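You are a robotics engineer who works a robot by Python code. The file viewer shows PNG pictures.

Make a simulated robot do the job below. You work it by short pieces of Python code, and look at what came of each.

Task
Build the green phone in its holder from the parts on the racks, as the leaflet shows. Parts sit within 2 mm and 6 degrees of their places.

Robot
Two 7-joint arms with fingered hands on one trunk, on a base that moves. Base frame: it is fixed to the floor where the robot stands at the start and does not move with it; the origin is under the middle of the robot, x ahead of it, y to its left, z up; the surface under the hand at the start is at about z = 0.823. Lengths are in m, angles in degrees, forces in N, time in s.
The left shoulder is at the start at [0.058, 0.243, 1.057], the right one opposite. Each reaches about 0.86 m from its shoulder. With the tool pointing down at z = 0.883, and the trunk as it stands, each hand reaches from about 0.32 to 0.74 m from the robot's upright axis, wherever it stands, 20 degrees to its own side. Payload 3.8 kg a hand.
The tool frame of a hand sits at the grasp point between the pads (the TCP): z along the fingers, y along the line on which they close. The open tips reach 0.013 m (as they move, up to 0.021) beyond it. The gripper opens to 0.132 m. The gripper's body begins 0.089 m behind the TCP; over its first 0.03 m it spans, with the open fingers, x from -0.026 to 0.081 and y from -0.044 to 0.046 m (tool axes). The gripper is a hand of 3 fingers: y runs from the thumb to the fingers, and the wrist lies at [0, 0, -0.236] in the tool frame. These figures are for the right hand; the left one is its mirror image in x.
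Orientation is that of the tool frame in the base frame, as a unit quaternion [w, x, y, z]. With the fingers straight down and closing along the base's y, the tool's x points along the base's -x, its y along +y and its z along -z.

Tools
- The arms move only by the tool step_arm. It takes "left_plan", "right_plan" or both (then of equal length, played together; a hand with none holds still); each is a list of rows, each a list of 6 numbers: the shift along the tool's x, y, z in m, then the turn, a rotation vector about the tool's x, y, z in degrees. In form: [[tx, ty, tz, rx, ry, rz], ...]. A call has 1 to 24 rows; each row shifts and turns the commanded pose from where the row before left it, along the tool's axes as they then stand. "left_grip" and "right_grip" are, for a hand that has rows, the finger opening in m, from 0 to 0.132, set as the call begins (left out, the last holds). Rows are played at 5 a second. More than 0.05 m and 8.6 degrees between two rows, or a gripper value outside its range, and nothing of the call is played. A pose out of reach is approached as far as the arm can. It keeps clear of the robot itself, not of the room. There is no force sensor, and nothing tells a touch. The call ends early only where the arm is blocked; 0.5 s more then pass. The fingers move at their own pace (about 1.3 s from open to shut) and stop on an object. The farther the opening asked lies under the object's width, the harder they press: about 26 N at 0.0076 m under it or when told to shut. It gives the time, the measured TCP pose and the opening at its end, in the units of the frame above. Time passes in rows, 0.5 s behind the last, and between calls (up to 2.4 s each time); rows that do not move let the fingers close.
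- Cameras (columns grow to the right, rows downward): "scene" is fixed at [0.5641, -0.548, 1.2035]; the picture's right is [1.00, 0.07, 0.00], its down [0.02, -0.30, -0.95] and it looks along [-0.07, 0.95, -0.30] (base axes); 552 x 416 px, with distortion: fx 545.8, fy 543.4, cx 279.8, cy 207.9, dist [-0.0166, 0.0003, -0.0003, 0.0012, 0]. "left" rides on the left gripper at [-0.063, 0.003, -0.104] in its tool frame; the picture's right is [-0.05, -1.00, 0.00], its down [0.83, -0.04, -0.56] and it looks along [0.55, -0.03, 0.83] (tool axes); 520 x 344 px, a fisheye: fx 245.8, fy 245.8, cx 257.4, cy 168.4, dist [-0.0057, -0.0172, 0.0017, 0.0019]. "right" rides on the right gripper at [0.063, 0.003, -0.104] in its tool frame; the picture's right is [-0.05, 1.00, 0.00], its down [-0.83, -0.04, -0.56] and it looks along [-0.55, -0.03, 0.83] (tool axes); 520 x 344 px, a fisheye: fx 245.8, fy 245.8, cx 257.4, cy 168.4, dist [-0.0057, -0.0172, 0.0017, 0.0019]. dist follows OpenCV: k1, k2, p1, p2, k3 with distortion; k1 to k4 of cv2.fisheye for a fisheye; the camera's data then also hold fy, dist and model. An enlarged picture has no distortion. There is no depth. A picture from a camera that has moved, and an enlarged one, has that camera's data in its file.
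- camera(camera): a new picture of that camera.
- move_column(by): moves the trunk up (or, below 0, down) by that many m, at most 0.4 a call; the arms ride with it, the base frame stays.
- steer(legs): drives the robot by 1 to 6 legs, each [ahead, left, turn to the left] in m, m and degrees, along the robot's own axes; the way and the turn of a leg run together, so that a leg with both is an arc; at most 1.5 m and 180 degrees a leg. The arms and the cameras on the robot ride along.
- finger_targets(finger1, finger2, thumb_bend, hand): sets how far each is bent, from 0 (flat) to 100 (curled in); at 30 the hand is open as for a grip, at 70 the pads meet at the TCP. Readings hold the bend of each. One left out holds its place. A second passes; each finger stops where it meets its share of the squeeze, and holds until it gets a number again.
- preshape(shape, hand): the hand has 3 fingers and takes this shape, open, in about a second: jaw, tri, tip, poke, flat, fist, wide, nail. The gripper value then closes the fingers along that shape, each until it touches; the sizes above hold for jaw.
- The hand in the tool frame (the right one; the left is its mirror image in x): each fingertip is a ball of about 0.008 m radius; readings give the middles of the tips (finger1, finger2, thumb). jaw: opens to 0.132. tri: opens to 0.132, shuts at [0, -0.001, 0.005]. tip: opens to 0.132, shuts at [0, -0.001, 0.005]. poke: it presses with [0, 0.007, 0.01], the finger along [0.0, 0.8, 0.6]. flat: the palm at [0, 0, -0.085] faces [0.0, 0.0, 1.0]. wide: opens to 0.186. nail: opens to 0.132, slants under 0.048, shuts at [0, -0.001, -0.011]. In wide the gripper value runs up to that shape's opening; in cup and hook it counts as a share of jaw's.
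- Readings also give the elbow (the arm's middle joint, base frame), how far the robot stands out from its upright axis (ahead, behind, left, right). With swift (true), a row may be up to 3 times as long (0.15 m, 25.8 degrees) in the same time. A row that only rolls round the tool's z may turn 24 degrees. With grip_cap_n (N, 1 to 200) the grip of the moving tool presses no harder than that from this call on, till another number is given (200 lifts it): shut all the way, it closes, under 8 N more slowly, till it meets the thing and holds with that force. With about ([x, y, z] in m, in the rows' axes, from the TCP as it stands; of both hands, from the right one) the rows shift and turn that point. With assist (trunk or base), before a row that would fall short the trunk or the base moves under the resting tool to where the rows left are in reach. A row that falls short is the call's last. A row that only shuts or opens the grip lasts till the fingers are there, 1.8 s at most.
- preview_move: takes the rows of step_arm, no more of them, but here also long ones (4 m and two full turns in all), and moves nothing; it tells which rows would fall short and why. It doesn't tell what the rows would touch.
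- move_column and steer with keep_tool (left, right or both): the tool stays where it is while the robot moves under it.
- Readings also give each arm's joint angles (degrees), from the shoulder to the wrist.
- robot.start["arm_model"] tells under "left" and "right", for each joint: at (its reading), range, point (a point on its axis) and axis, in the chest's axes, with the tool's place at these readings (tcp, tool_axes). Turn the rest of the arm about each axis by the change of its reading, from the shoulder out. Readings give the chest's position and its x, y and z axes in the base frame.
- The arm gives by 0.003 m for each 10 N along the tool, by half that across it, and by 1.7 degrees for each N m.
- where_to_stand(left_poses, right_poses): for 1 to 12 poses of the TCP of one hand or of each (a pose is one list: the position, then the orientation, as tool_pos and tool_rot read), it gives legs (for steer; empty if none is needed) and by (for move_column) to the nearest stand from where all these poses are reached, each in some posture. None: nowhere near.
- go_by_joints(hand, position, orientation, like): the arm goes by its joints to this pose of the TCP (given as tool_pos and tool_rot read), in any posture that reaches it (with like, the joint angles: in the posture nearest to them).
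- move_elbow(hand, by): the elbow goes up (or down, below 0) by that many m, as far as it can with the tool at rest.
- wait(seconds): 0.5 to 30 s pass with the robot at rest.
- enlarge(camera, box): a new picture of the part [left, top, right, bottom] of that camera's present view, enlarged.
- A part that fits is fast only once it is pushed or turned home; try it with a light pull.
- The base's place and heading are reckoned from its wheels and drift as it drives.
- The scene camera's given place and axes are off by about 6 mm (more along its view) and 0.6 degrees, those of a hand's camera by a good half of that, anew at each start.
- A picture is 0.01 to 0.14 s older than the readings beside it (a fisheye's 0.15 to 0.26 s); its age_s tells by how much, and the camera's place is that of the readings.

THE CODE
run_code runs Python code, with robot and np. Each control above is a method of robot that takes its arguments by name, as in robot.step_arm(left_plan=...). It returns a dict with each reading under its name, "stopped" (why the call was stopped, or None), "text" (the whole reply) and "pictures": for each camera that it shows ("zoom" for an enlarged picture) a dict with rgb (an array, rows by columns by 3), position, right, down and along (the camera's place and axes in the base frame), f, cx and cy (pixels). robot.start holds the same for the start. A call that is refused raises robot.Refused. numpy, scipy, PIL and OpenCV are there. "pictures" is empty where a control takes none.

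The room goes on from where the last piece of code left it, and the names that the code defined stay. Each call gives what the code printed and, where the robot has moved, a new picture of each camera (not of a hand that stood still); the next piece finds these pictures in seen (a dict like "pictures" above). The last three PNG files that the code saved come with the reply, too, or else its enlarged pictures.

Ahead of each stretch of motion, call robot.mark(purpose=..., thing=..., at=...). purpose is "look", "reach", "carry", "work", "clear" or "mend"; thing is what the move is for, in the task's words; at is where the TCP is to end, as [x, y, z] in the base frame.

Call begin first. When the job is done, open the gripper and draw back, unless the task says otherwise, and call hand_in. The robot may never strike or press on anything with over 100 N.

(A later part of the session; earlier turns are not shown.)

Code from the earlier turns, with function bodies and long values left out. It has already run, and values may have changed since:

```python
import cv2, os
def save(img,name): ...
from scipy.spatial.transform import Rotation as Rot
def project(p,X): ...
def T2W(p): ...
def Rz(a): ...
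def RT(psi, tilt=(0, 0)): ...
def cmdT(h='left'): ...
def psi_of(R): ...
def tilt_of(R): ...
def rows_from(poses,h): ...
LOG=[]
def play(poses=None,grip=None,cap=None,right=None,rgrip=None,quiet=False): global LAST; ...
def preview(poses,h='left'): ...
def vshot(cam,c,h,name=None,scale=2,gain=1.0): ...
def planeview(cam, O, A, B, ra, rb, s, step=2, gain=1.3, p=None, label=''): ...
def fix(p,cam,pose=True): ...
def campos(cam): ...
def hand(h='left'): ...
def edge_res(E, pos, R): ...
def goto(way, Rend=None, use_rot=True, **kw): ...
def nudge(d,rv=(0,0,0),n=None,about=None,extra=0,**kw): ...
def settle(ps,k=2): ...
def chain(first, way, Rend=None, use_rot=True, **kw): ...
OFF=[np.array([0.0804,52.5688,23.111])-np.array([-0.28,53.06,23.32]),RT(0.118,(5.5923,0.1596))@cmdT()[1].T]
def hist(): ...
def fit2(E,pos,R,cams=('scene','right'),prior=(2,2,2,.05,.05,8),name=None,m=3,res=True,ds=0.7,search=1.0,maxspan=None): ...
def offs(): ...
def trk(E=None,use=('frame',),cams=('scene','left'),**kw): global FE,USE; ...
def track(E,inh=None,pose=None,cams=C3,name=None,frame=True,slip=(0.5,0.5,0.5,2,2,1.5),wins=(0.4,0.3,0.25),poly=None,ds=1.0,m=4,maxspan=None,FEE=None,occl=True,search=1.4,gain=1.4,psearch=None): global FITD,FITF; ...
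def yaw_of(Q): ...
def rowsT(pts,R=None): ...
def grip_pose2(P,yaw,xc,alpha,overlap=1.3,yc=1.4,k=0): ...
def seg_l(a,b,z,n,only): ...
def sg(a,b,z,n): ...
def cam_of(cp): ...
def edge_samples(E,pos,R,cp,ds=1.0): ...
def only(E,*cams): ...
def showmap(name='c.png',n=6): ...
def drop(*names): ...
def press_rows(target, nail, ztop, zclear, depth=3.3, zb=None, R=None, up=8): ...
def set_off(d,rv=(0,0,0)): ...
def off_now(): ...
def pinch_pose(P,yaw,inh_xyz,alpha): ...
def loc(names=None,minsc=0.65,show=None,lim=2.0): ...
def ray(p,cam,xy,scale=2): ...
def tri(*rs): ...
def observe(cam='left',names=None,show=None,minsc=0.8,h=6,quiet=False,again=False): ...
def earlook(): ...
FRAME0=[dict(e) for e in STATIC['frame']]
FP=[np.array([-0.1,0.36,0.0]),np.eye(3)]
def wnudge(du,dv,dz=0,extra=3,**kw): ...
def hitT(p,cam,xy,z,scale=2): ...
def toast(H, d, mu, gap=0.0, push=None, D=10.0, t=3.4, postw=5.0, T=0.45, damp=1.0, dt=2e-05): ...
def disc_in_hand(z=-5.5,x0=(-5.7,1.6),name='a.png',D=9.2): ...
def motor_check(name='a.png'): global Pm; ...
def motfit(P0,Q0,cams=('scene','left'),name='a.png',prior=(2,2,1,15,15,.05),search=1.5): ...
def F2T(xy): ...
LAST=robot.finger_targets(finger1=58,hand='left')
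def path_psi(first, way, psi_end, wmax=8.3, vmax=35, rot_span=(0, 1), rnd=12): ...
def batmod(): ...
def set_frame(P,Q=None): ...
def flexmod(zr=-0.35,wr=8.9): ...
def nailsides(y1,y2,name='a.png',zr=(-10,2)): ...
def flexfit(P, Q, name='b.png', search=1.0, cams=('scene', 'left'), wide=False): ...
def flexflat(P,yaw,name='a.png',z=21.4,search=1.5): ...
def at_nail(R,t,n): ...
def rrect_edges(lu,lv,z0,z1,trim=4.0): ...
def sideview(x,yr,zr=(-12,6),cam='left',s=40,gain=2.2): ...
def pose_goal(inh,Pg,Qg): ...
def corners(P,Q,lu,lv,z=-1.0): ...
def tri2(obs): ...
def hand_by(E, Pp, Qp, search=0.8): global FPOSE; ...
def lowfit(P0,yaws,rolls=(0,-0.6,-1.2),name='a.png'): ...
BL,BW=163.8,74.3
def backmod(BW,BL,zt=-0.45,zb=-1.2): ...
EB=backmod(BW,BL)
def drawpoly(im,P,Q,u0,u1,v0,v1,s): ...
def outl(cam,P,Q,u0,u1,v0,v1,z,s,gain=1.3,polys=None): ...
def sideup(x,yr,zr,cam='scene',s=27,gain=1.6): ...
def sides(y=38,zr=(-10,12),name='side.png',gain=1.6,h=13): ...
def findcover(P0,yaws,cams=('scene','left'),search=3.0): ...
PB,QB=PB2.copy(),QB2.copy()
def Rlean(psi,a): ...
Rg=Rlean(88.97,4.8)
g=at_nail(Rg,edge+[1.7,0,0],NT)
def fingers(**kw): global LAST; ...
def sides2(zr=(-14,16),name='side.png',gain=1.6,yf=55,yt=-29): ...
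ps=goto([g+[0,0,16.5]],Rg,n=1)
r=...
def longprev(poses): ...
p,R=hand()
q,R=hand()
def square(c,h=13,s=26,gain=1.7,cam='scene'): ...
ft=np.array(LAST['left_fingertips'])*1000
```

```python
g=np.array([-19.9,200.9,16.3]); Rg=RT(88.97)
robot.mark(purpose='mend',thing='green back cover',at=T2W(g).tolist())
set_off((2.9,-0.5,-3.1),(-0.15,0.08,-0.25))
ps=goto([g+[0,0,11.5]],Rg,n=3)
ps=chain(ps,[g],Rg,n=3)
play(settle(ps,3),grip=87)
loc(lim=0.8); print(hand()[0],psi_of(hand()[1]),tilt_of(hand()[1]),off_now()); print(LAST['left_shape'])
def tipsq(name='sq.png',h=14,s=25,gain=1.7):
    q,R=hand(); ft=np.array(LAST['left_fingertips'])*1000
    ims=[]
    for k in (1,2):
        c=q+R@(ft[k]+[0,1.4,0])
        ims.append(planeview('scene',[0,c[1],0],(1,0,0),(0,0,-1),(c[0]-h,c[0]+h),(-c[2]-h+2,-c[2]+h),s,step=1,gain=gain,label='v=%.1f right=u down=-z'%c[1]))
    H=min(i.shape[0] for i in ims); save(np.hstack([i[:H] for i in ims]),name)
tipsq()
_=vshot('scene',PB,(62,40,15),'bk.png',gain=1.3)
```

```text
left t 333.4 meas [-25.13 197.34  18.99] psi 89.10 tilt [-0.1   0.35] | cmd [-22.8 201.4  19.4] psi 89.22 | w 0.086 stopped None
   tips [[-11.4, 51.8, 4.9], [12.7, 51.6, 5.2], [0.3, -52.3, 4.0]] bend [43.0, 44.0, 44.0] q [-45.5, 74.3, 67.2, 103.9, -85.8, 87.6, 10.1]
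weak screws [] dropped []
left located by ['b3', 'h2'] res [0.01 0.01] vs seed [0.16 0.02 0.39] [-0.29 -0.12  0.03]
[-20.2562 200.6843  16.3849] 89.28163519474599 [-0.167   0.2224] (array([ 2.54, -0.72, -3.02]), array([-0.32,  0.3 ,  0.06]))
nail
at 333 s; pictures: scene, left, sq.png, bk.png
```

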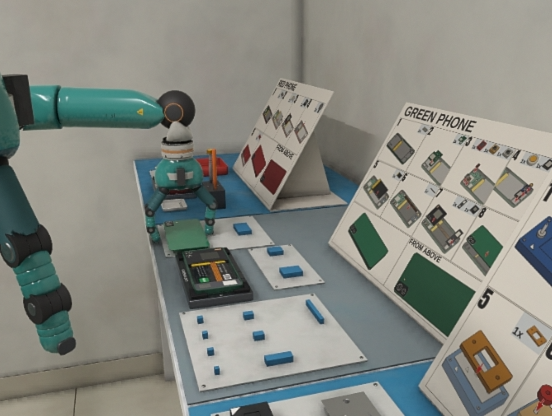

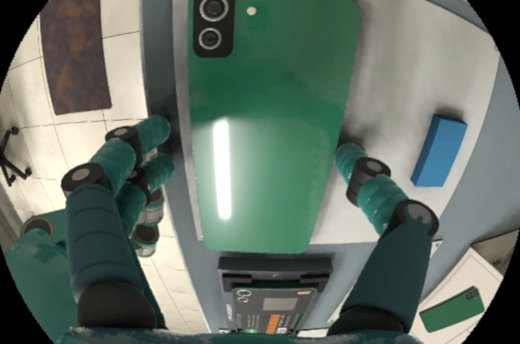

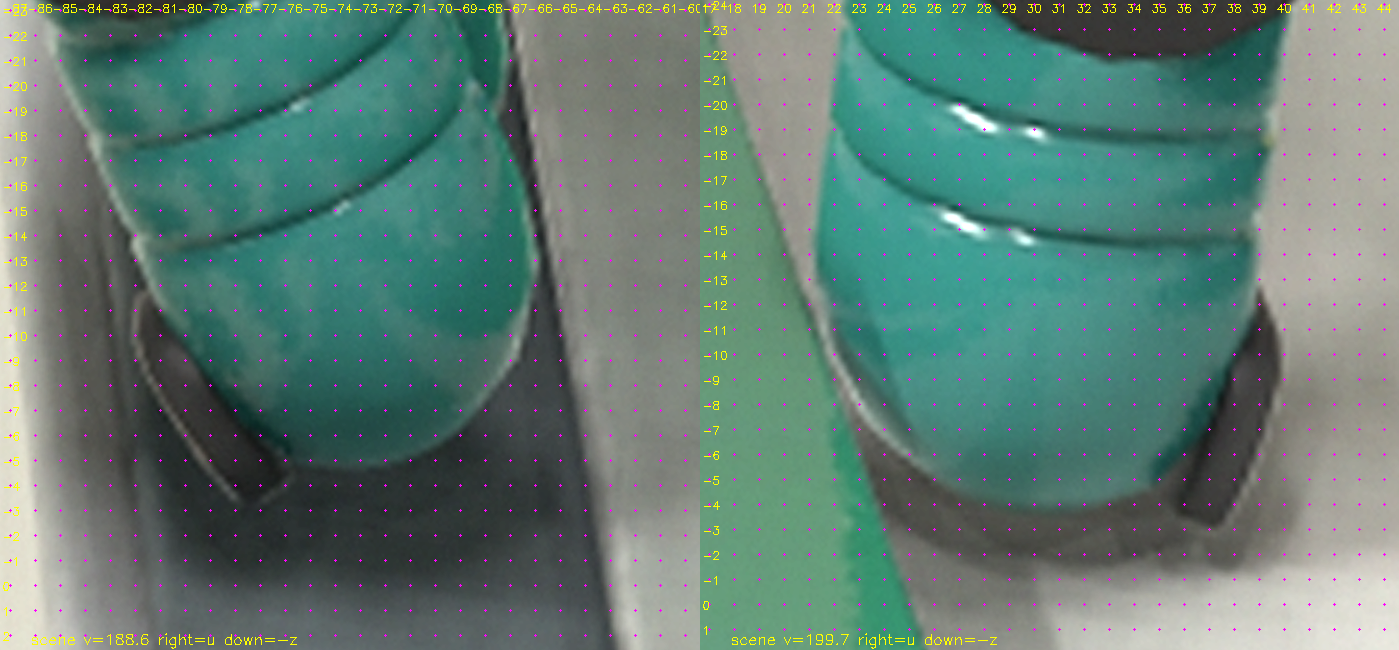

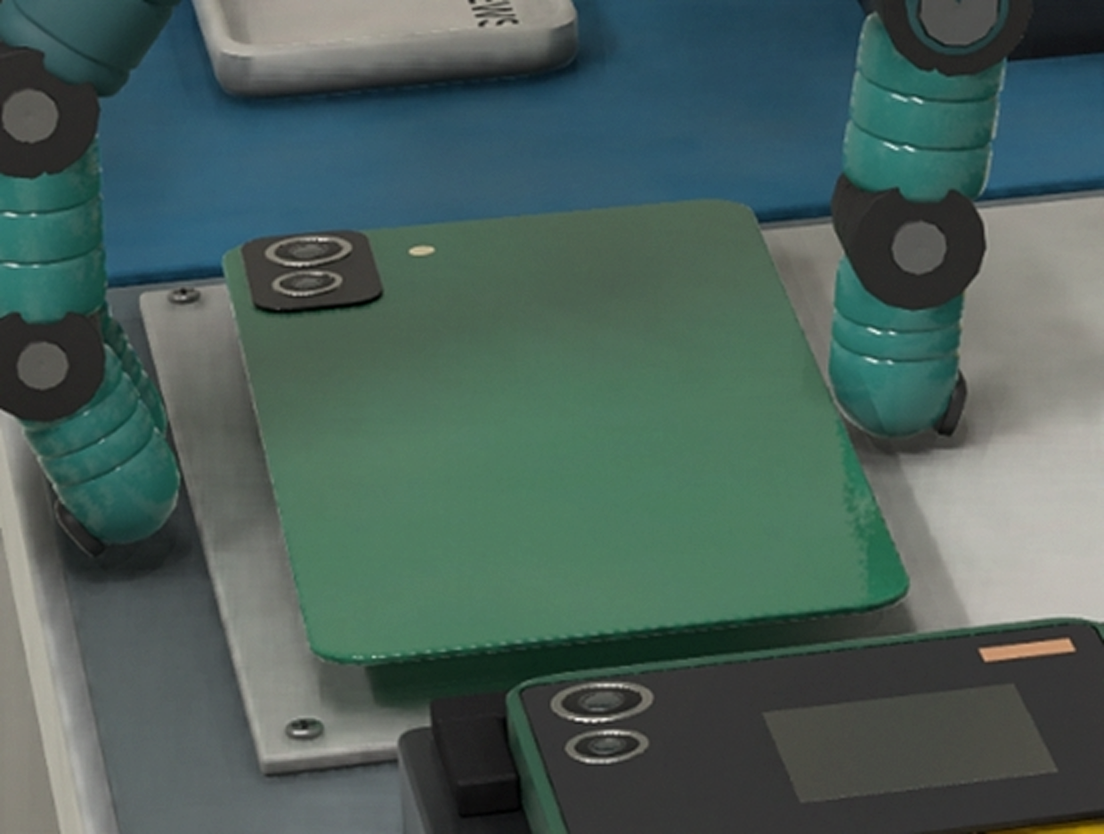

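```python
nudge((0,0,-1.2),n=1,extra=1)
c,Rc=cmdT()
play([(c,Rc)],grip=70.5,cap=4.5)
OFF[0]=OFF[0]+[0,0,0.6]
loc(lim=0.8); print(hand()[0],psi_of(hand()[1]),tilt_of(hand()[1]),off_now())
tipsq()
_=vshot('scene',PB,(62,40,15),'bk.png',gain=1.3)
```

```text
left t 333.9 meas [-24.17 197.62  17.79] psi 89.26 tilt [-0.1   0.35] | cmd [-22.8 201.4  18.2] psi 89.22 | w 0.086 stopped None
   tips [[-11.4, 51.8, 4.9], [12.7, 51.6, 5.2], [0.3, -52.3, 4.0]] bend [43.0, 44.0, 44.0] q [-45.5, 74.3, 67.1, 103.9, -85.9, 87.4, 10.2]
left t 335.4 meas [-24.08 197.59  17.79] psi 89.26 tilt [-0.1   0.35] | cmd [-22.8 201.4  18.2] psi 89.22 | w 0.0718 stopped None
   tips [[-12.9, 42.6, 3.2], [11.8, 42.8, 3.5], [-0.3, -47.2, 4.4]] bend [50.0, 50.0, 48.0] q [-45.5, 74.3, 67.1, 103.9, -85.9, 87.4, 10.2]
weak screws [('h2', [-0.1, -0.37])] dropped []
left located by ['b3', 'h2'] res [0. 0.] vs seed [-0.01  0.01  0.  ] [-0.05 -0.21  0.39]
[-20.344  200.6654  15.3332] 89.27622053562207 [-0.1553  0.2373] (array([ 2.46, -0.73, -2.87]), array([-0.31,  0.32,  0.06]))
at 335 s; pictures: scene, left, sq.png, bk.png
```

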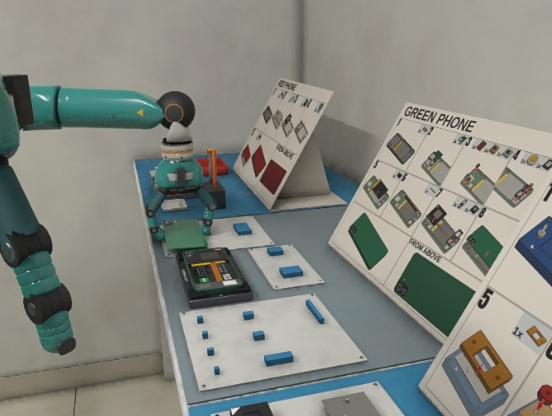

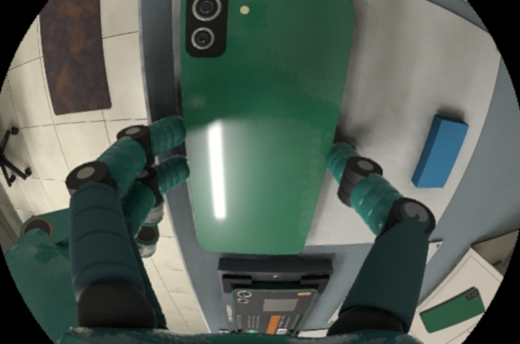

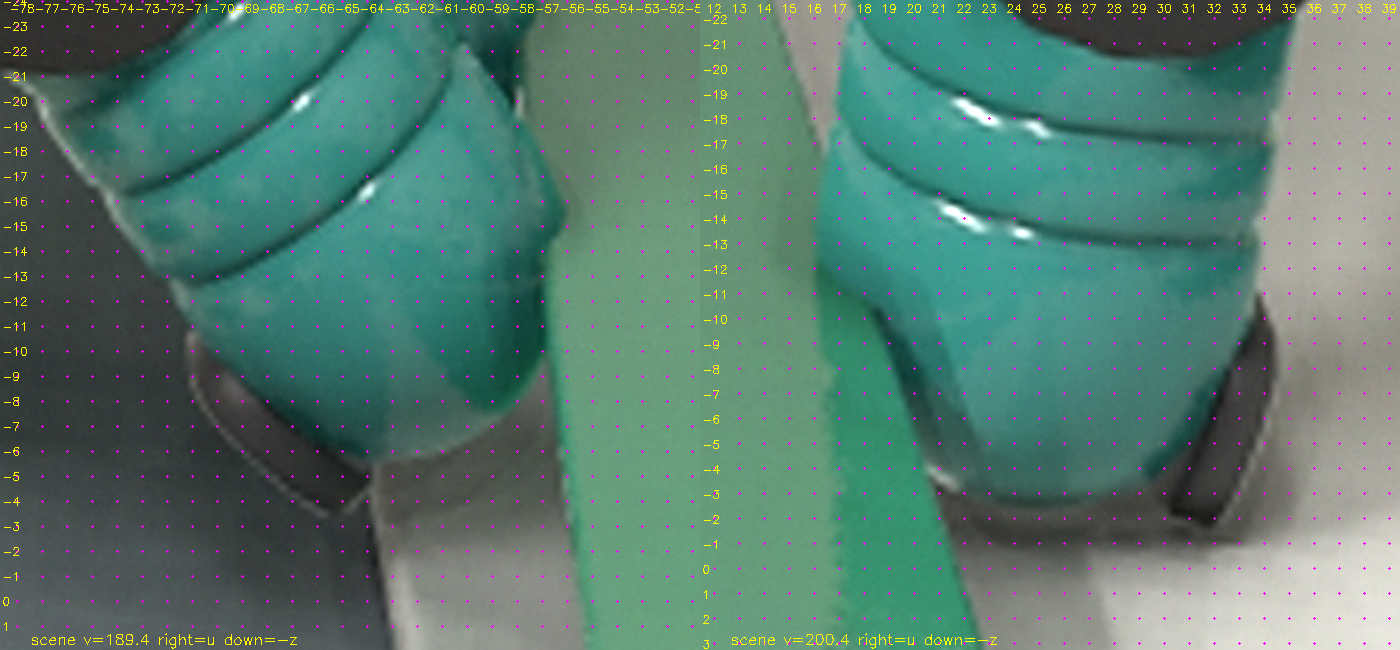

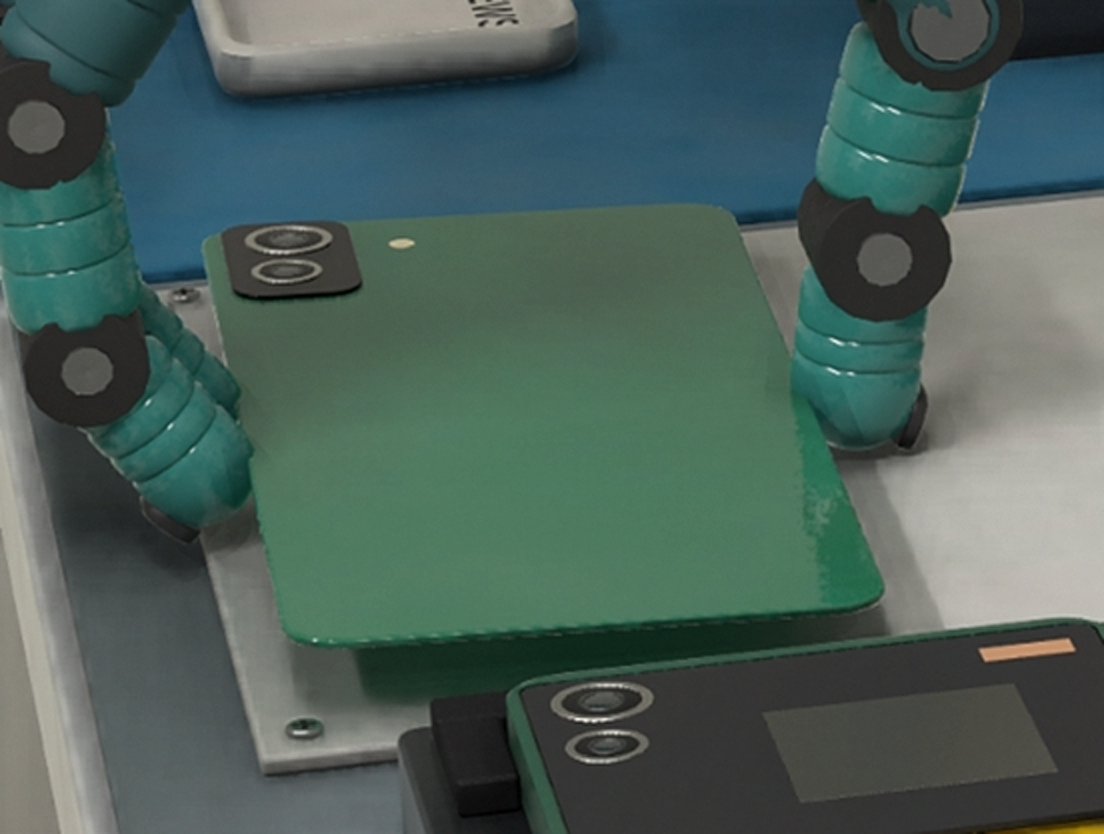

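```python
def fitcov(P0,Q0,search=1.5,cams=('scene','left')):
    P,Q,_=fit2(EB,np.array(P0,float),Q0,cams=cams,maxspan=60,search=search,prior=(2,2,2,1.5,1.5,3))
    P,Q,_=fit2(EB,P,Q,cams=cams,maxspan=60,search=0,prior=(2,2,2,1.5,1.5,3))
    p,R=hand(); print('in hand',(R.T@(P-p)).round(2),'edges in hand',[(R.T@(P+Q@[s*BW/2,0,-0.8]-p)).round(2) for s in(-1,1)])
    return P,Q
def Qty(yaw,tv,tu=0): return Rot.from_rotvec(np.radians([tu,tv,0])).as_matrix()@Rz(yaw)
P1,Q1=fitcov((-19.6,199.8,14.2),Qty(-0.7,2.0))
robot.mark(purpose='carry',thing='green back cover',at=T2W(np.array([-0.5,0.3,27.0])).tolist())
c,Rc=cmdT()
play([(c+[0,0,2],Rc),(c+[0,0,4.5],Rc)])
OFF[0]=np.array([2.3,-0.6,-3.2])
loc(lim=0.8); print(hand()[0],psi_of(hand()[1]),tilt_of(hand()[1]),off_now())
tipsq()
_=vshot('scene',PB,(62,40,15),'bk.png',gain=1.3)
```

```text
fit [-19.42 199.96  14.15] yaw -1.10 tilt [0.07 2.01] [('scene', 90, 84), ('scene', 53, 34), ('scene', 91, 48), ('scene', 100, 64), ('scene', 63, 59), ('scene', 84, 79), ('left', 84, 76), ('left', 72, 53), ('left', 47, 29), ('left', 27, 15), ('left', 26, 1), ('left', 63, 0)]
fit [-19.56 200.32  14.04] yaw -1.37 tilt [0.08 1.85] [('scene', 99, 83), ('scene', 64, 42), ('scene', 85, 49), ('scene', 54, 30), ('scene', 43, 27), ('scene', 107, 102), ('left', 70, 67), ('left', 70, 53), ('left', 65, 64), ('left', 100, 75), ('left', 51, 4), ('left', 27, 15)]
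in hand [ 0.33 -0.79  1.29] edges in hand [array([-0.09, 36.36,  1.04]), array([  0.74, -37.9 ,   3.14])]
left t 336.2 meas [-24.84 197.55  20.39] psi 89.42 tilt [-0.1   0.35] | cmd [-22.8 201.4  22.7] psi 89.22 | w 0.0714 stopped None
   tips [[-12.9, 42.6, 3.2], [11.8, 42.8, 3.5], [-0.3, -47.2, 4.4]] bend [50.0, 50.0, 48.0] q [-45.6, 74.3, 67.7, 103.9, -85.7, 88.0, 10.2]
weak screws [] dropped []
left located by ['b3', 'h2'] res [0. 0.] vs seed [-0.02  0.01  0.01] [ 0.31 -0.33  1.12]
[-20.2075 200.5036  18.3588] 89.27427859652421 [-0.1331  0.2512] (array([ 2.59, -0.9 , -4.34]), array([-0.28,  0.33,  0.05]))
at 336 s; pictures: scene, left, sq.png, bk.png
```

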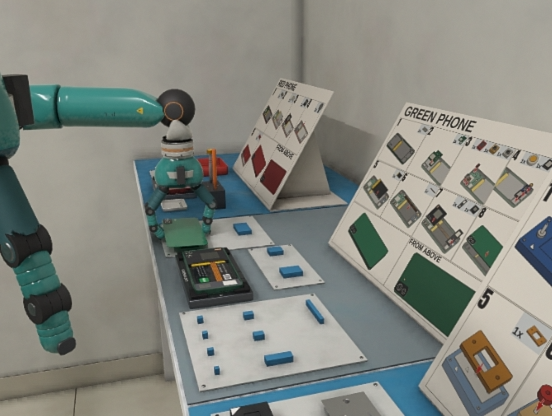

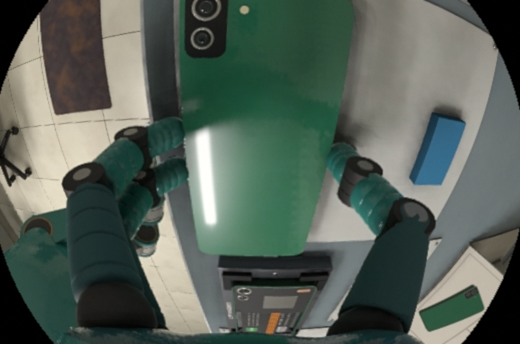

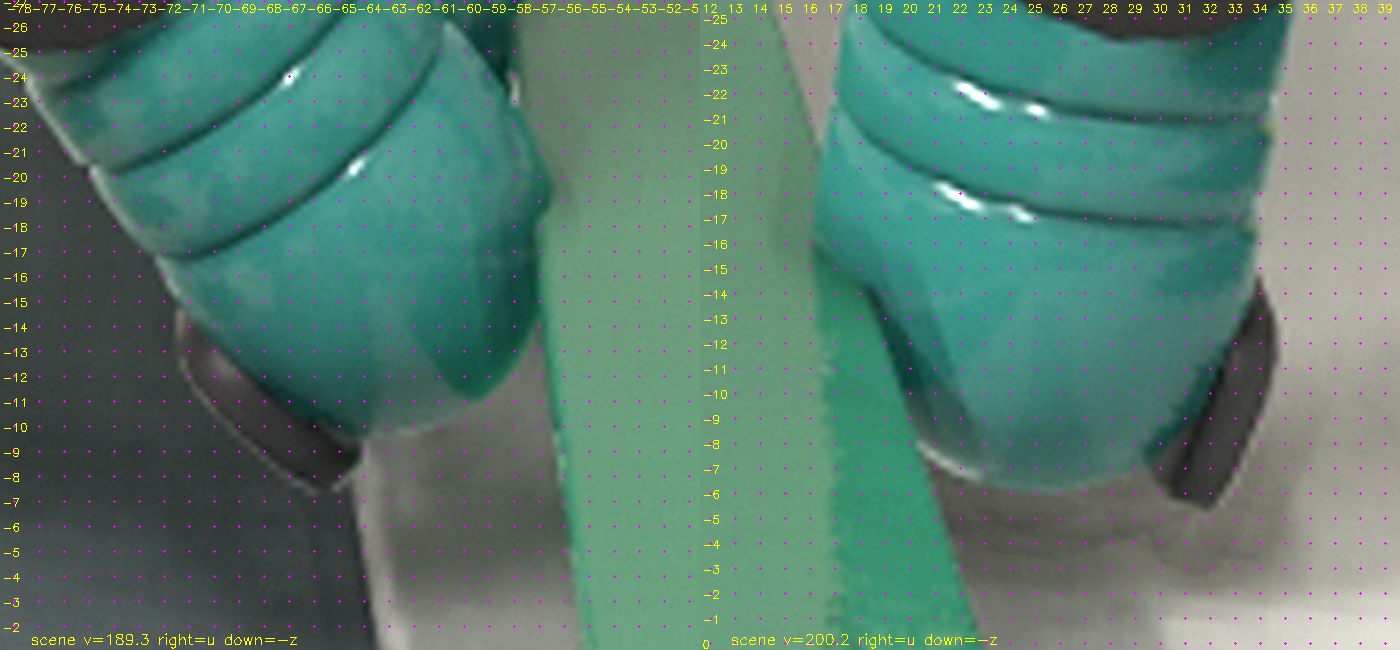

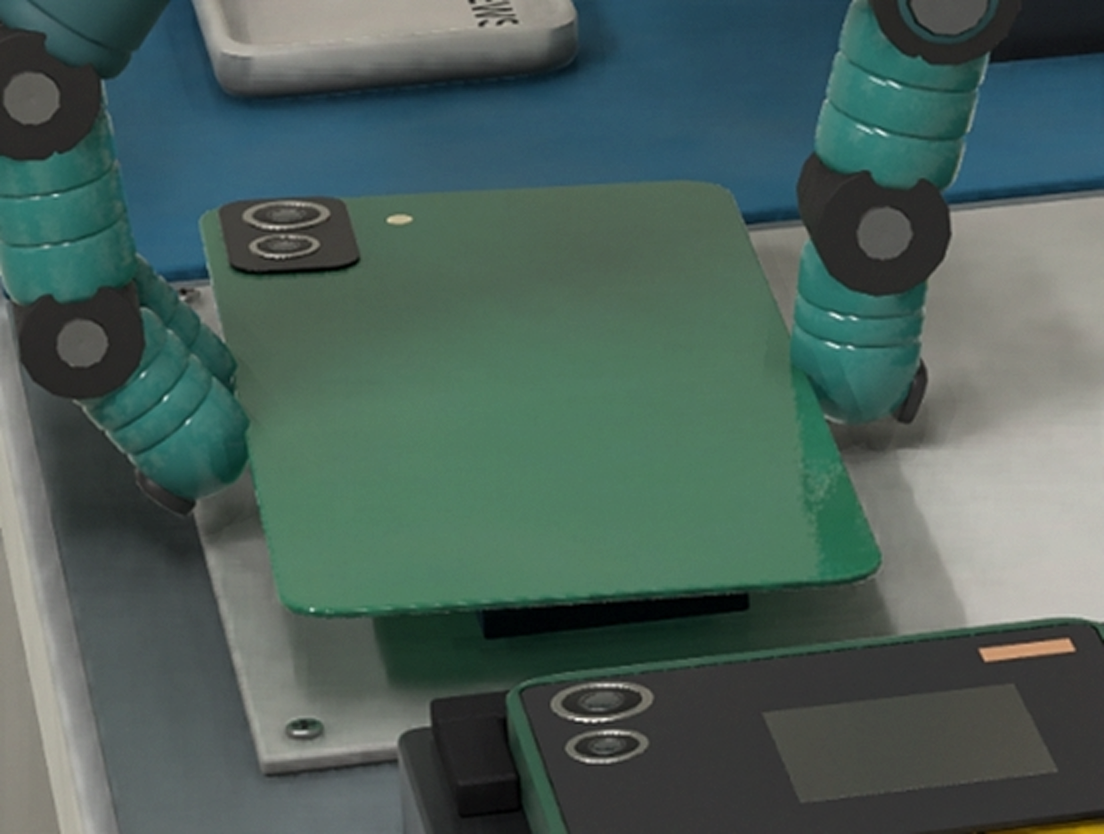

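```python
P2,Q2=fitcov(P1+[0,0,3.5],Q1,cams=('left',))
p,R=hand(); INH=(R.T@(P2-p),R.T@Q2)
P2s,Q2s=fitcov(P2+[0,0,0.5],Q2,cams=('scene',))
Pf,Qf,_,_=track([e for e in FRAME0 if e['z1']>22],pose=(FP[0].copy(),FP[1].copy()),cams=['scene'],frame=False,maxspan=45,slip=(1,1,.01,.01,.01,.5),search=0)
print(FP[0],yaw_of(FP[1]))
```

```text
fit [-19.54 199.43  17.86] yaw -1.24 tilt [-0.08  2.07] [('left', 106, 106), ('left', 78, 64), ('left', 66, 50), ('left', 106, 83), ('left', 28, 28), ('left', 63, 42)]
fit [-19.71 199.69  17.32] yaw -1.11 tilt [-0.58  2.05] [('left', 106, 106), ('left', 77, 60), ('left', 71, 48), ('left', 107, 107), ('left', 72, 65), ('left', 65, 65)]
in hand [ 0.8  -0.52  1.04] edges in hand [array([ 0.57, 36.64,  0.67]), array([  1.05, -37.62,   3.  ])]
fit [-20.02 197.25  19.39] yaw -1.37 tilt [-0.43  2.2 ] [('scene', 105, 75), ('scene', 53, 37), ('scene', 88, 54), ('scene', 107, 102), ('scene', 63, 56), ('scene', 105, 93)]
fit [-20.13 196.51  19.67] yaw -1.35 tilt [-0.44  2.22] [('scene', 105, 79), ('scene', 51, 31), ('scene', 100, 53), ('scene', 107, 98), ('scene', 64, 57), ('scene', 103, 87)]
in hand [ 3.99 -0.12 -1.3 ] edges in hand [array([ 3.6 , 37.03, -1.77]), array([  4.4 , -37.22,   0.78])]
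PART [-0.44 -0.66  0.01] yaw 0.01 tilt [ 0.02 -0.02] [('scene', 59, 59), ('scene', 42, 42), ('scene', 42, 42), ('scene', 59, 53), ('scene', 59, 55), ('scene', 42, 42), ('scene', 42, 42), ('scene', 59, 49)] slip [ 0.04 -0.05  0.01  0.02 -0.02 -0.02] in hand [200.85 -22.4   18.73]
HAND [-20.21 200.5   18.36] psi 89.27 [-0.13  0.25] -cmd [ 2.59 -0.9  -4.34] vs seed [ 0. -0. -0.] map 0 0 ['b3', 'h2']
[-0.4753 -0.6124  0.    ] 0.03395430794118507
at 336 s; pictures: 5042_zoom.png, 5043_zoom.png, 5044_zoom.png
```

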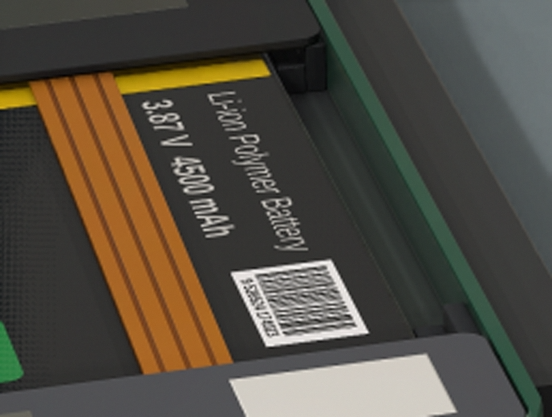

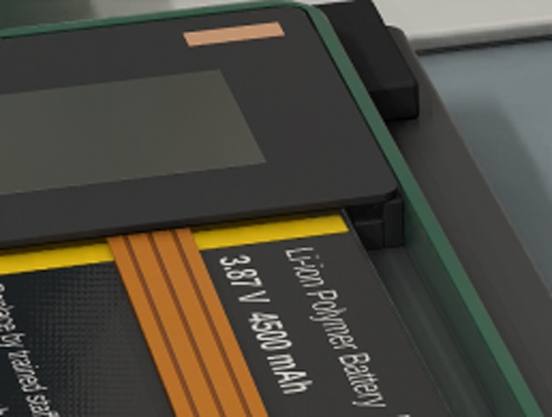

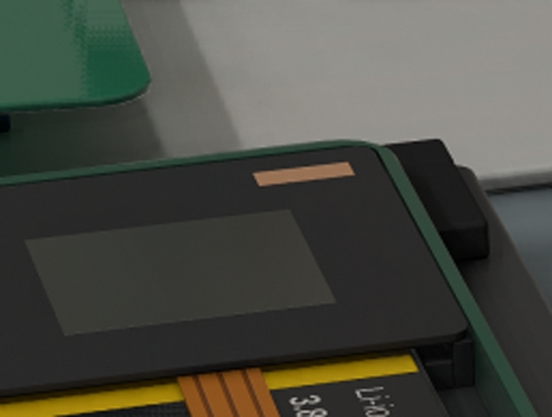

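```python
set_frame(Pf,Qf)
p,R=hand()
INH=(np.array([0.6,-0.5,1.0]),R.T@Qty(-1.25,2.05,-0.45))
Pg=np.array([FP[0][0],FP[0][1],31.0]); g,Rg=pose_goal(INH,Pg,Qty(yaw_of(FP[1]),2.05,0)); print(g,psi_of(Rg),tilt_of(Rg))
robot.mark(purpose='carry',thing='green back cover',at=T2W(g-[0,0,5]).tolist())
set_off((2.2,0,-2.1),(-0.2,0.2,-0.1))
c,Rc=cmdT()
ps=goto([np.array([p[0]-0.3,p[1]+0.8,39.0]),np.array([g[0],g[1]+4,38.0]),g],Rg,n=12,rnd=10)
for a,b in ps: print((a+OFF[0]).round(1),end=' ')
print(preview(ps))
```

```text
[-0.9376 -0.0692 32.006 ] 90.52883597779415 [0.3564 0.2585]
[-20.5 201.2  31.9] [-19.4 189.7  38.9] [-17.6 171.6  38.8] [-15.5 151.3  38.7] [-13.4 129.4  38.6] [-11.1 106.8  38.5] [-8.9 84.2 38.4] [-6.7 62.3 38.3] [-4.7 42.  38.2] [-2.9 23.9 38.1] [-1.4  8.9 37.8] [-0.9 -0.1 32. ] every row is in reach
left fingertips at the last pose, as now bent (base frame): [[0.345, 0.245, 0.853], [0.354, 0.222, 0.853], [0.432, 0.266, 0.852]]
at 336 s; pictures: scene
```

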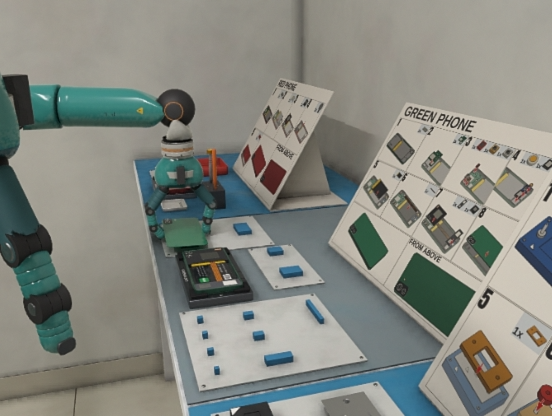

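```python
pts=[(-20.4,200.8,26.5),(-19.5,198,34),(-16,188,39),(-10.5,170,40.5),(-5,146,40.5),(-2,118,40.5),(-1,89,40.5),(-0.9,61,40.5),(-0.9,37,40),(-0.9,18,39),(-0.9,6,37),(-0.9,1,34.2),tuple(g)]
d,dR=offs(); R1=dR.T@Rg; rv=Rot.from_matrix(R1@Rc.T).as_rotvec()
ps=[(np.array(q_,float)-d,Rot.from_rotvec(rv*min(1,(i+1)/9)).as_matrix()@Rc) for i,q_ in enumerate(pts)]
play(settle(ps,3))
loc(lim=0.8); print(hand()[0],psi_of(hand()[1]),tilt_of(hand()[1]),off_now())
tipsq()
_=vshot('scene',(0,0,26),(62,90,15),'bk.png',gain=1.3)
```

```text
left t 339.5 meas [-6.1  -4.18 33.19] psi 90.41 tilt [0.28 0.2 ] | cmd [-3.14 -0.07 34.11] psi 90.63 | w 0.0714 stopped None
   tips [[-12.9, 42.6, 3.2], [11.8, 42.8, 3.5], [-0.3, -47.2, 4.4]] bend [50.0, 50.0, 48.0] q [-42.3, 93.4, 67.6, 124.2, -81.8, 84.0, 49.6]
weak screws [] dropped []
left located by ['s1', 'm3'] res [0. 0.] vs seed [ 0.    0.12 -0.06] [-1.16 -0.04  0.52]
[-2.331  -0.4122 31.555 ] 90.4120899325673 [0.3509 0.3228] (array([ 0.81, -0.34, -2.55]), array([-0.21,  0.27, -0.22]))
at 340 s; pictures: scene, left, sq.png, bk.png
```

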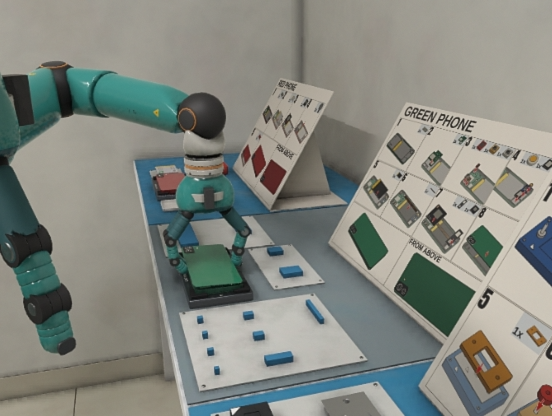

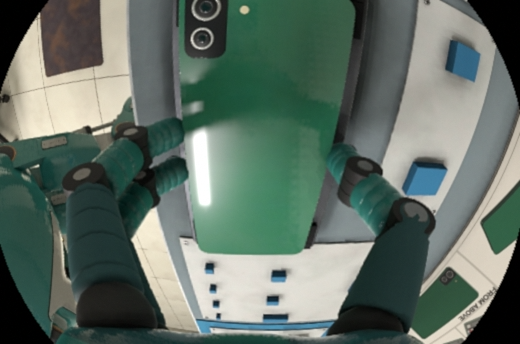

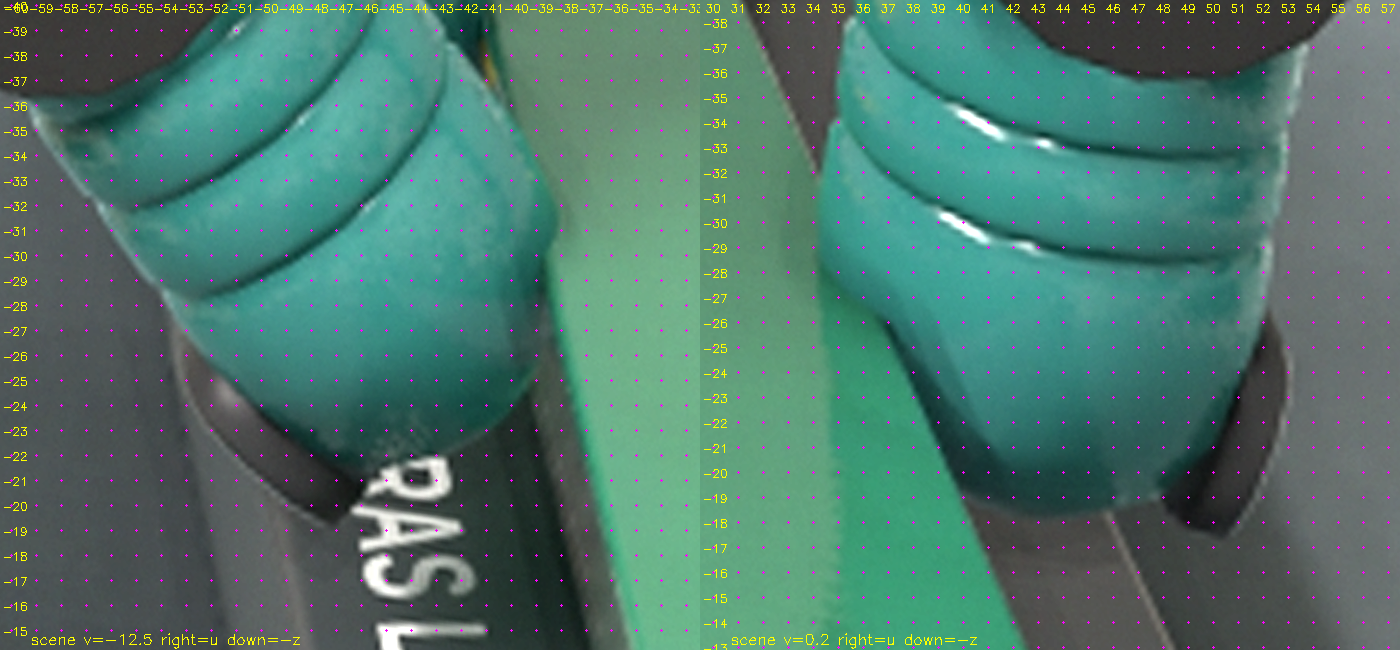

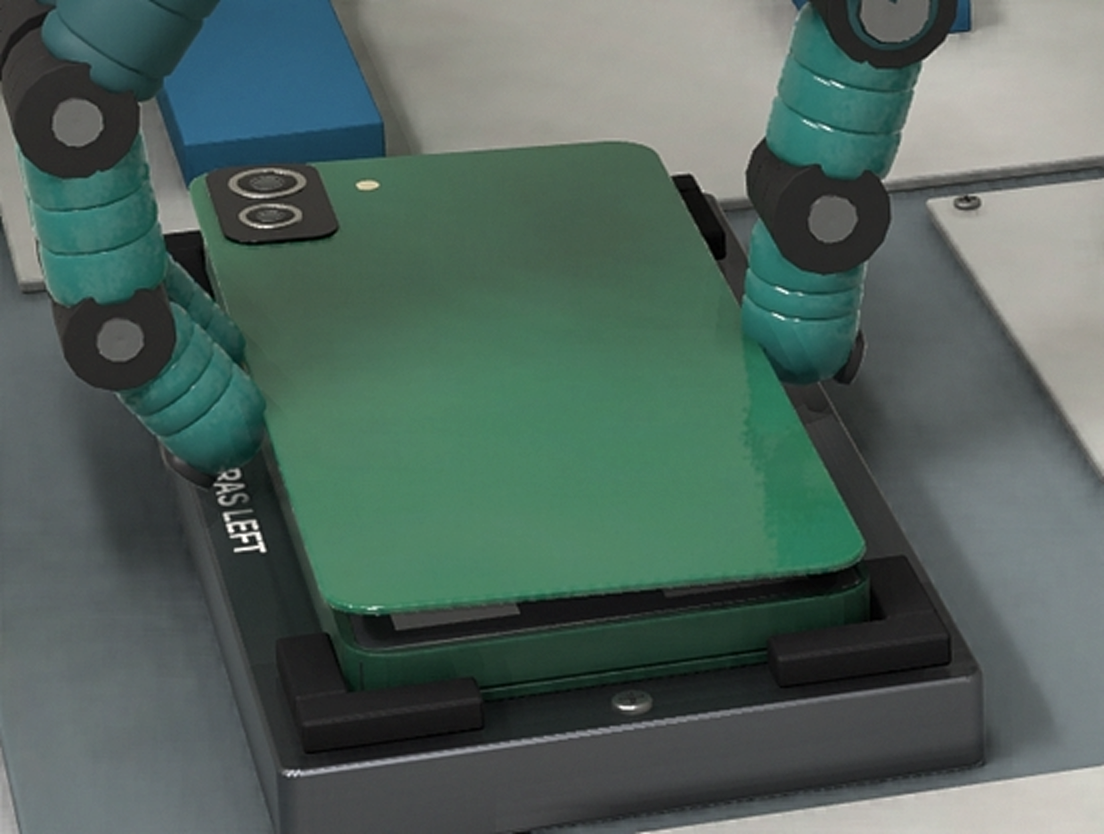

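```python
p,R=hand()
P3,Q3=fitcov(p+R@INH[0],R@INH[1],cams=('left',),search=1.0)
INH=(R.T@(P3-p),R.T@Q3)
P3,Q3,INH2,pics=trk(EB,inh=INH,use=['frame'],frame=False,slip=(0.6,0.6,0.6,1,1,1),search=1.0,maxspan=60)
print(corners(P3,Q3,BW,BL,-1.2))
P4,Q4=fitcov(P3,Q3,search=0)
print(corners(P4,Q4,BW,BL,-1.2))
```

```text
fit [-1.86 -0.23 30.94] yaw -0.12 tilt [0.16 2.24] [('left', 106, 106), ('left', 65, 52), ('left', 67, 51), ('left', 107, 107), ('left', 68, 60), ('left', 65, 65)]
fit [-1.9  -0.21 30.92] yaw -0.12 tilt [0.16 2.11] [('left', 105, 105), ('left', 69, 55), ('left', 67, 51), ('left', 107, 107), ('left', 67, 61), ('left', 65, 65)]
in hand [-0.19 -0.44  0.63] edges in hand [array([-0.54, 36.72,  0.27]), array([  0.16, -37.54,   2.59])]
  vote part [0.08 0.2  0.2 ] 0.42
PART [-1.7   0.03 30.99] yaw -0.18 tilt [0.09 2.14] [('scene', 27, 23), ('scene', 13, 6), ('scene', 3, 1), ('scene', 66, 65), ('scene', 47, 44), ('scene', 45, 43), ('left', 74, 73), ('left', 40, 34), ('left', 47, 36), ('left', 74, 74), ('left', 46, 44), ('left', 45, 45)] slip [ 0.01  0.01  0.03 -0.01 -0.02 -0.  ] in hand [-0.2  -0.44  0.61]
HAND [-2.13 -0.18 31.6 ] psi 90.36 [0.29 0.37] -cmd [ 1.   -0.11 -2.51] vs seed [0.2  0.23 0.05] map 0 0 ['s1', 'm3']
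{'-u-v': array([-38.7 , -81.09,  31.05]), '-u+v': array([-38.16,  82.71,  31.3 ]), '+u-v': array([ 35.54, -81.33,  28.28]), '+u+v': array([36.09, 82.47, 28.53])}
fit [-1.93 -0.08 30.86] yaw -0.17 tilt [0.13 1.21] [('scene', 87, 76), ('scene', 46, 28), ('scene', 80, 76), ('scene', 88, 85), ('scene', 74, 66), ('scene', 63, 62), ('left', 82, 67), ('left', 72, 55), ('left', 66, 51), ('left', 96, 83), ('left', 70, 64), ('left', 65, 65)]
fit [-1.92 -0.82 30.83] yaw -0.17 tilt [0.13 1.16] [('scene', 96, 83), ('scene', 43, 25), ('scene', 84, 72), ('scene', 95, 90), ('scene', 75, 63), ('scene', 64, 62), ('left', 105, 87), ('left', 66, 53), ('left', 70, 54), ('left', 66, 65), ('left', 72, 64), ('left', 65, 65)]
in hand [ 0.64 -0.21  0.76] edges in hand [array([ 0.3 , 36.95,  1.05]), array([  0.99, -37.34,   2.07])]
{'-u-v': array([-38.91, -81.94,  30.21]), '-u+v': array([-38.4 ,  81.86,  30.57]), '+u-v': array([ 35.37, -82.17,  28.7 ]), '+u+v': array([35.89, 81.62, 29.06])}
at 340 s; pictures: 5105_zoom.png, 5106_zoom.png, 5107_zoom.png
```

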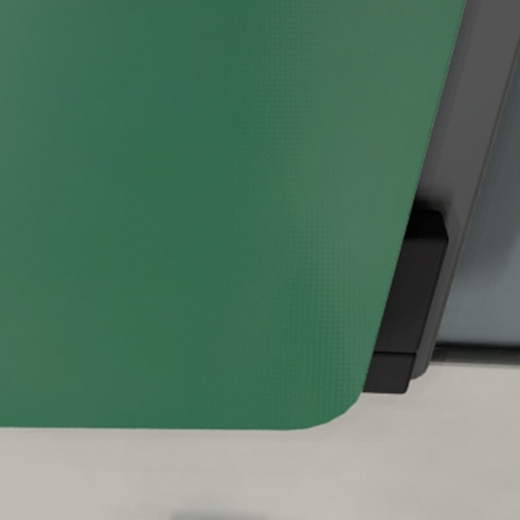

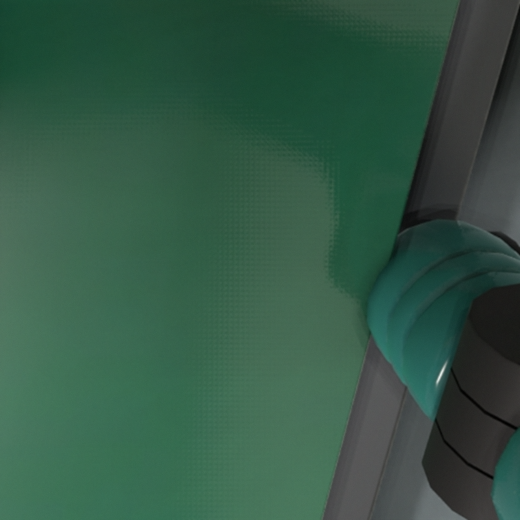

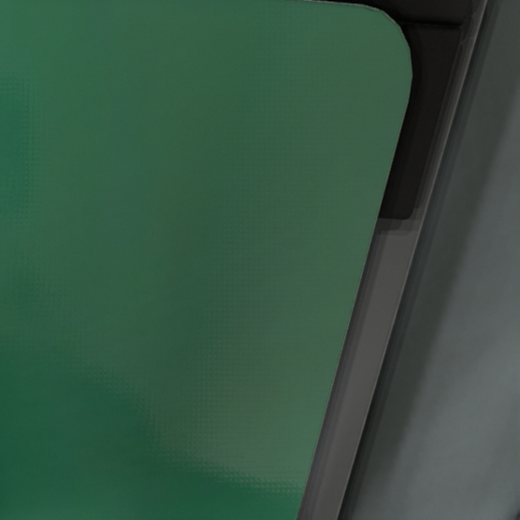

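```python
def endview(name='end.png',zr=(-38,-12),v=-82.5,gain=1.7,PQ=None):
    ims=[planeview('scene',(0,v,0),(1,0,0),(0,0,-1),ur,zr,17,step=2,gain=gain) for ur in((-44,0),(0,44))]
    save(np.hstack(ims),name)
endview()
def covpts(P,Q,z=-0.45,r=7.0,n=400):
    a,b=BW/2-r,BL/2-r; pts=[]
    for cx,cy,t0 in((a,b,0),(-a,b,90),(-a,-b,180),(a,-b,270)):
        for t in np.radians(t0+np.linspace(0,90,10)): pts.append([cx+r*np.cos(t),cy+r*np.sin(t),z])
    pts.append(pts[0]); pts=np.array(pts); s=np.r_[0,np.cumsum(np.linalg.norm(np.diff(pts,axis=0),axis=1))]; d=np.arange(0,s[-1],1.5)
    return P+np.c_[[np.interp(d,s,pts[:,k]) for k in range(3)]].T@Q.T
def ovl(cam,c,h,sets,scale=2,gain=1.4):
    p,im=vshot(cam,c,h,None,scale=scale,gain=gain); im=im.copy()
    for X,col in sets:
        for u in project(fix(p,cam),T2W(X)): cv2.circle(im,tuple(np.round((u+.5)*scale-.5).astype(int)),1,col,-1)
    return im
S=[(covpts(P3,Q3),(255,0,255)),(covpts(P4,Q4),(255,255,0))]
save(ovl('scene',(0,-70,28),(42,14,6),S),'o1.png'); save(ovl('scene',(0,70,30),(42,14,6),S),'o2.png')
```

```text
at 340 s; pictures: end.png, o1.png, o2.png
```

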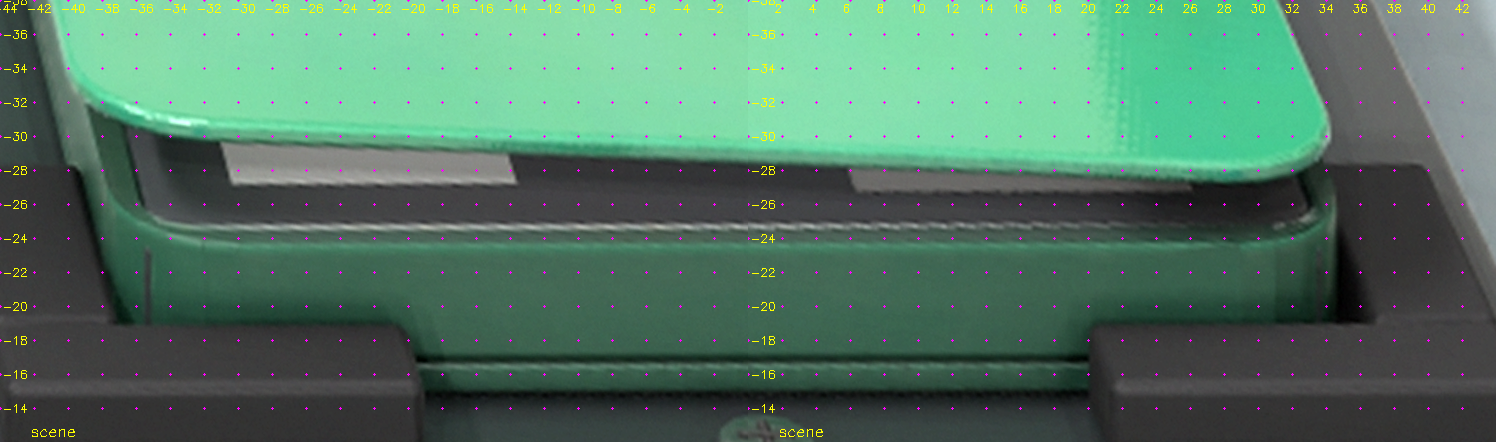

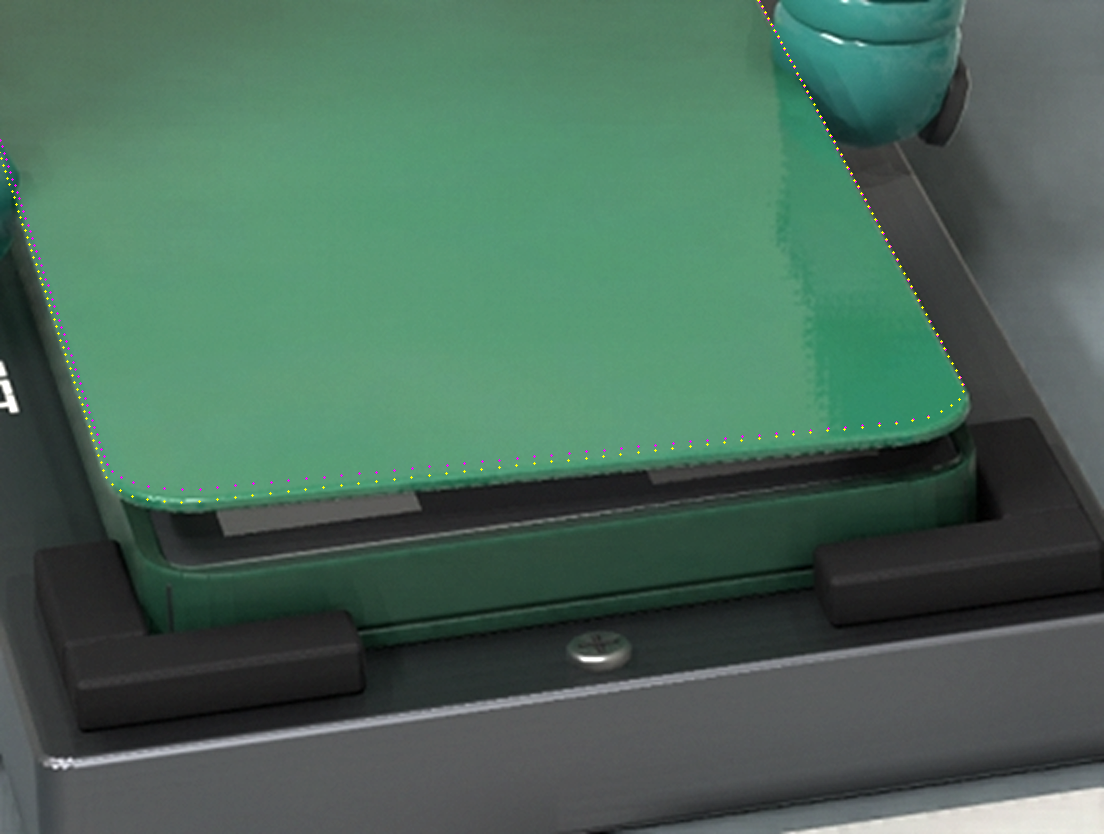

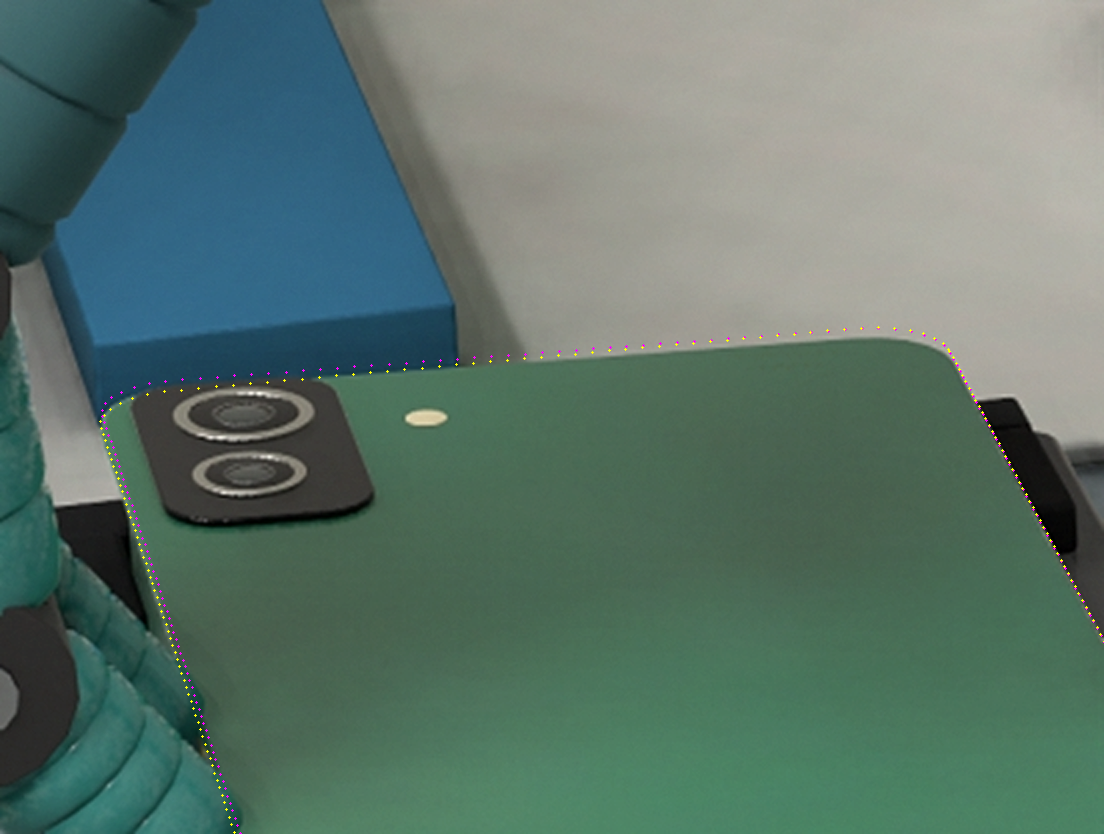

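```python
P5,Q5,_=fit2(EB,np.array([-1.8,0,29.7]),Qty(-0.15,2.25,0.1),cams=('scene',),maxspan=60,search=0,prior=(2,0.05,1,0.3,0.3,1))
edge_res(EB,P5,Q5)
S=[(covpts(P5,Q5),(255,0,255))]
save(ovl('scene',(0,-70,28),(42,14,6),S),'o1.png'); save(ovl('scene',(0,70,30),(42,14,6),S),'o2.png')
for e in FRAME0[:0]: print(e)
print([(np.round(e['a'],2) if 'a' in e else None) for e in FRAME0 if e['z1']>22][:2], FRAME0[0].keys())
```

```text
fit [-1.85 -0.02 29.96] yaw -0.17 tilt [0.23 2.17] [('scene', 104, 85), ('scene', 47, 28), ('scene', 96, 89), ('scene', 42, 41), ('scene', 11, 6), ('scene', 62, 45)]
0 [ 37.2 -73.9] [37.2 73.9] {'scene': (0.16, 31)}
1 [29.2 81.9] [-29.2  81.9] {'scene': (0.0, 69)}
2 [-37.2  73.9] [-37.2 -73.9] {'scene': (0.01, 174)}
3 [-29.2 -81.9] [ 29.2 -81.9] {'scene': (-0.01, 81)}
4 [-8.2 70. ] [-8.5 70.9] {'scene': (0.12, 1)}
5 [-8.9 71.2] [-9.7 71.6] {'scene': (-0.02, 1)}
6 [-10.3  71.6] [-11.1  71.2] {'scene': (-0.35, 1)}
8 [-11.8  69.5] [-11.5  68.6] {'scene': (-0.21, 1)}
9 [-11.1  68.3] [-10.3  67.9] {'scene': (0.1, 1)}
10 [-9.7 67.9] [-8.9 68.3] {'scene': (0.28, 1)}
11 [-8.5 68.6] [-8.2 69.5] {'scene': (0.26, 1)}
[array([ 36.55, -72.96]), array([ 34.93, -72.96])] dict_keys(['a', 'b', 'n', 'z0', 'z1', 'only', 'tag'])
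at 340 s; pictures: o1.png, o2.png
```

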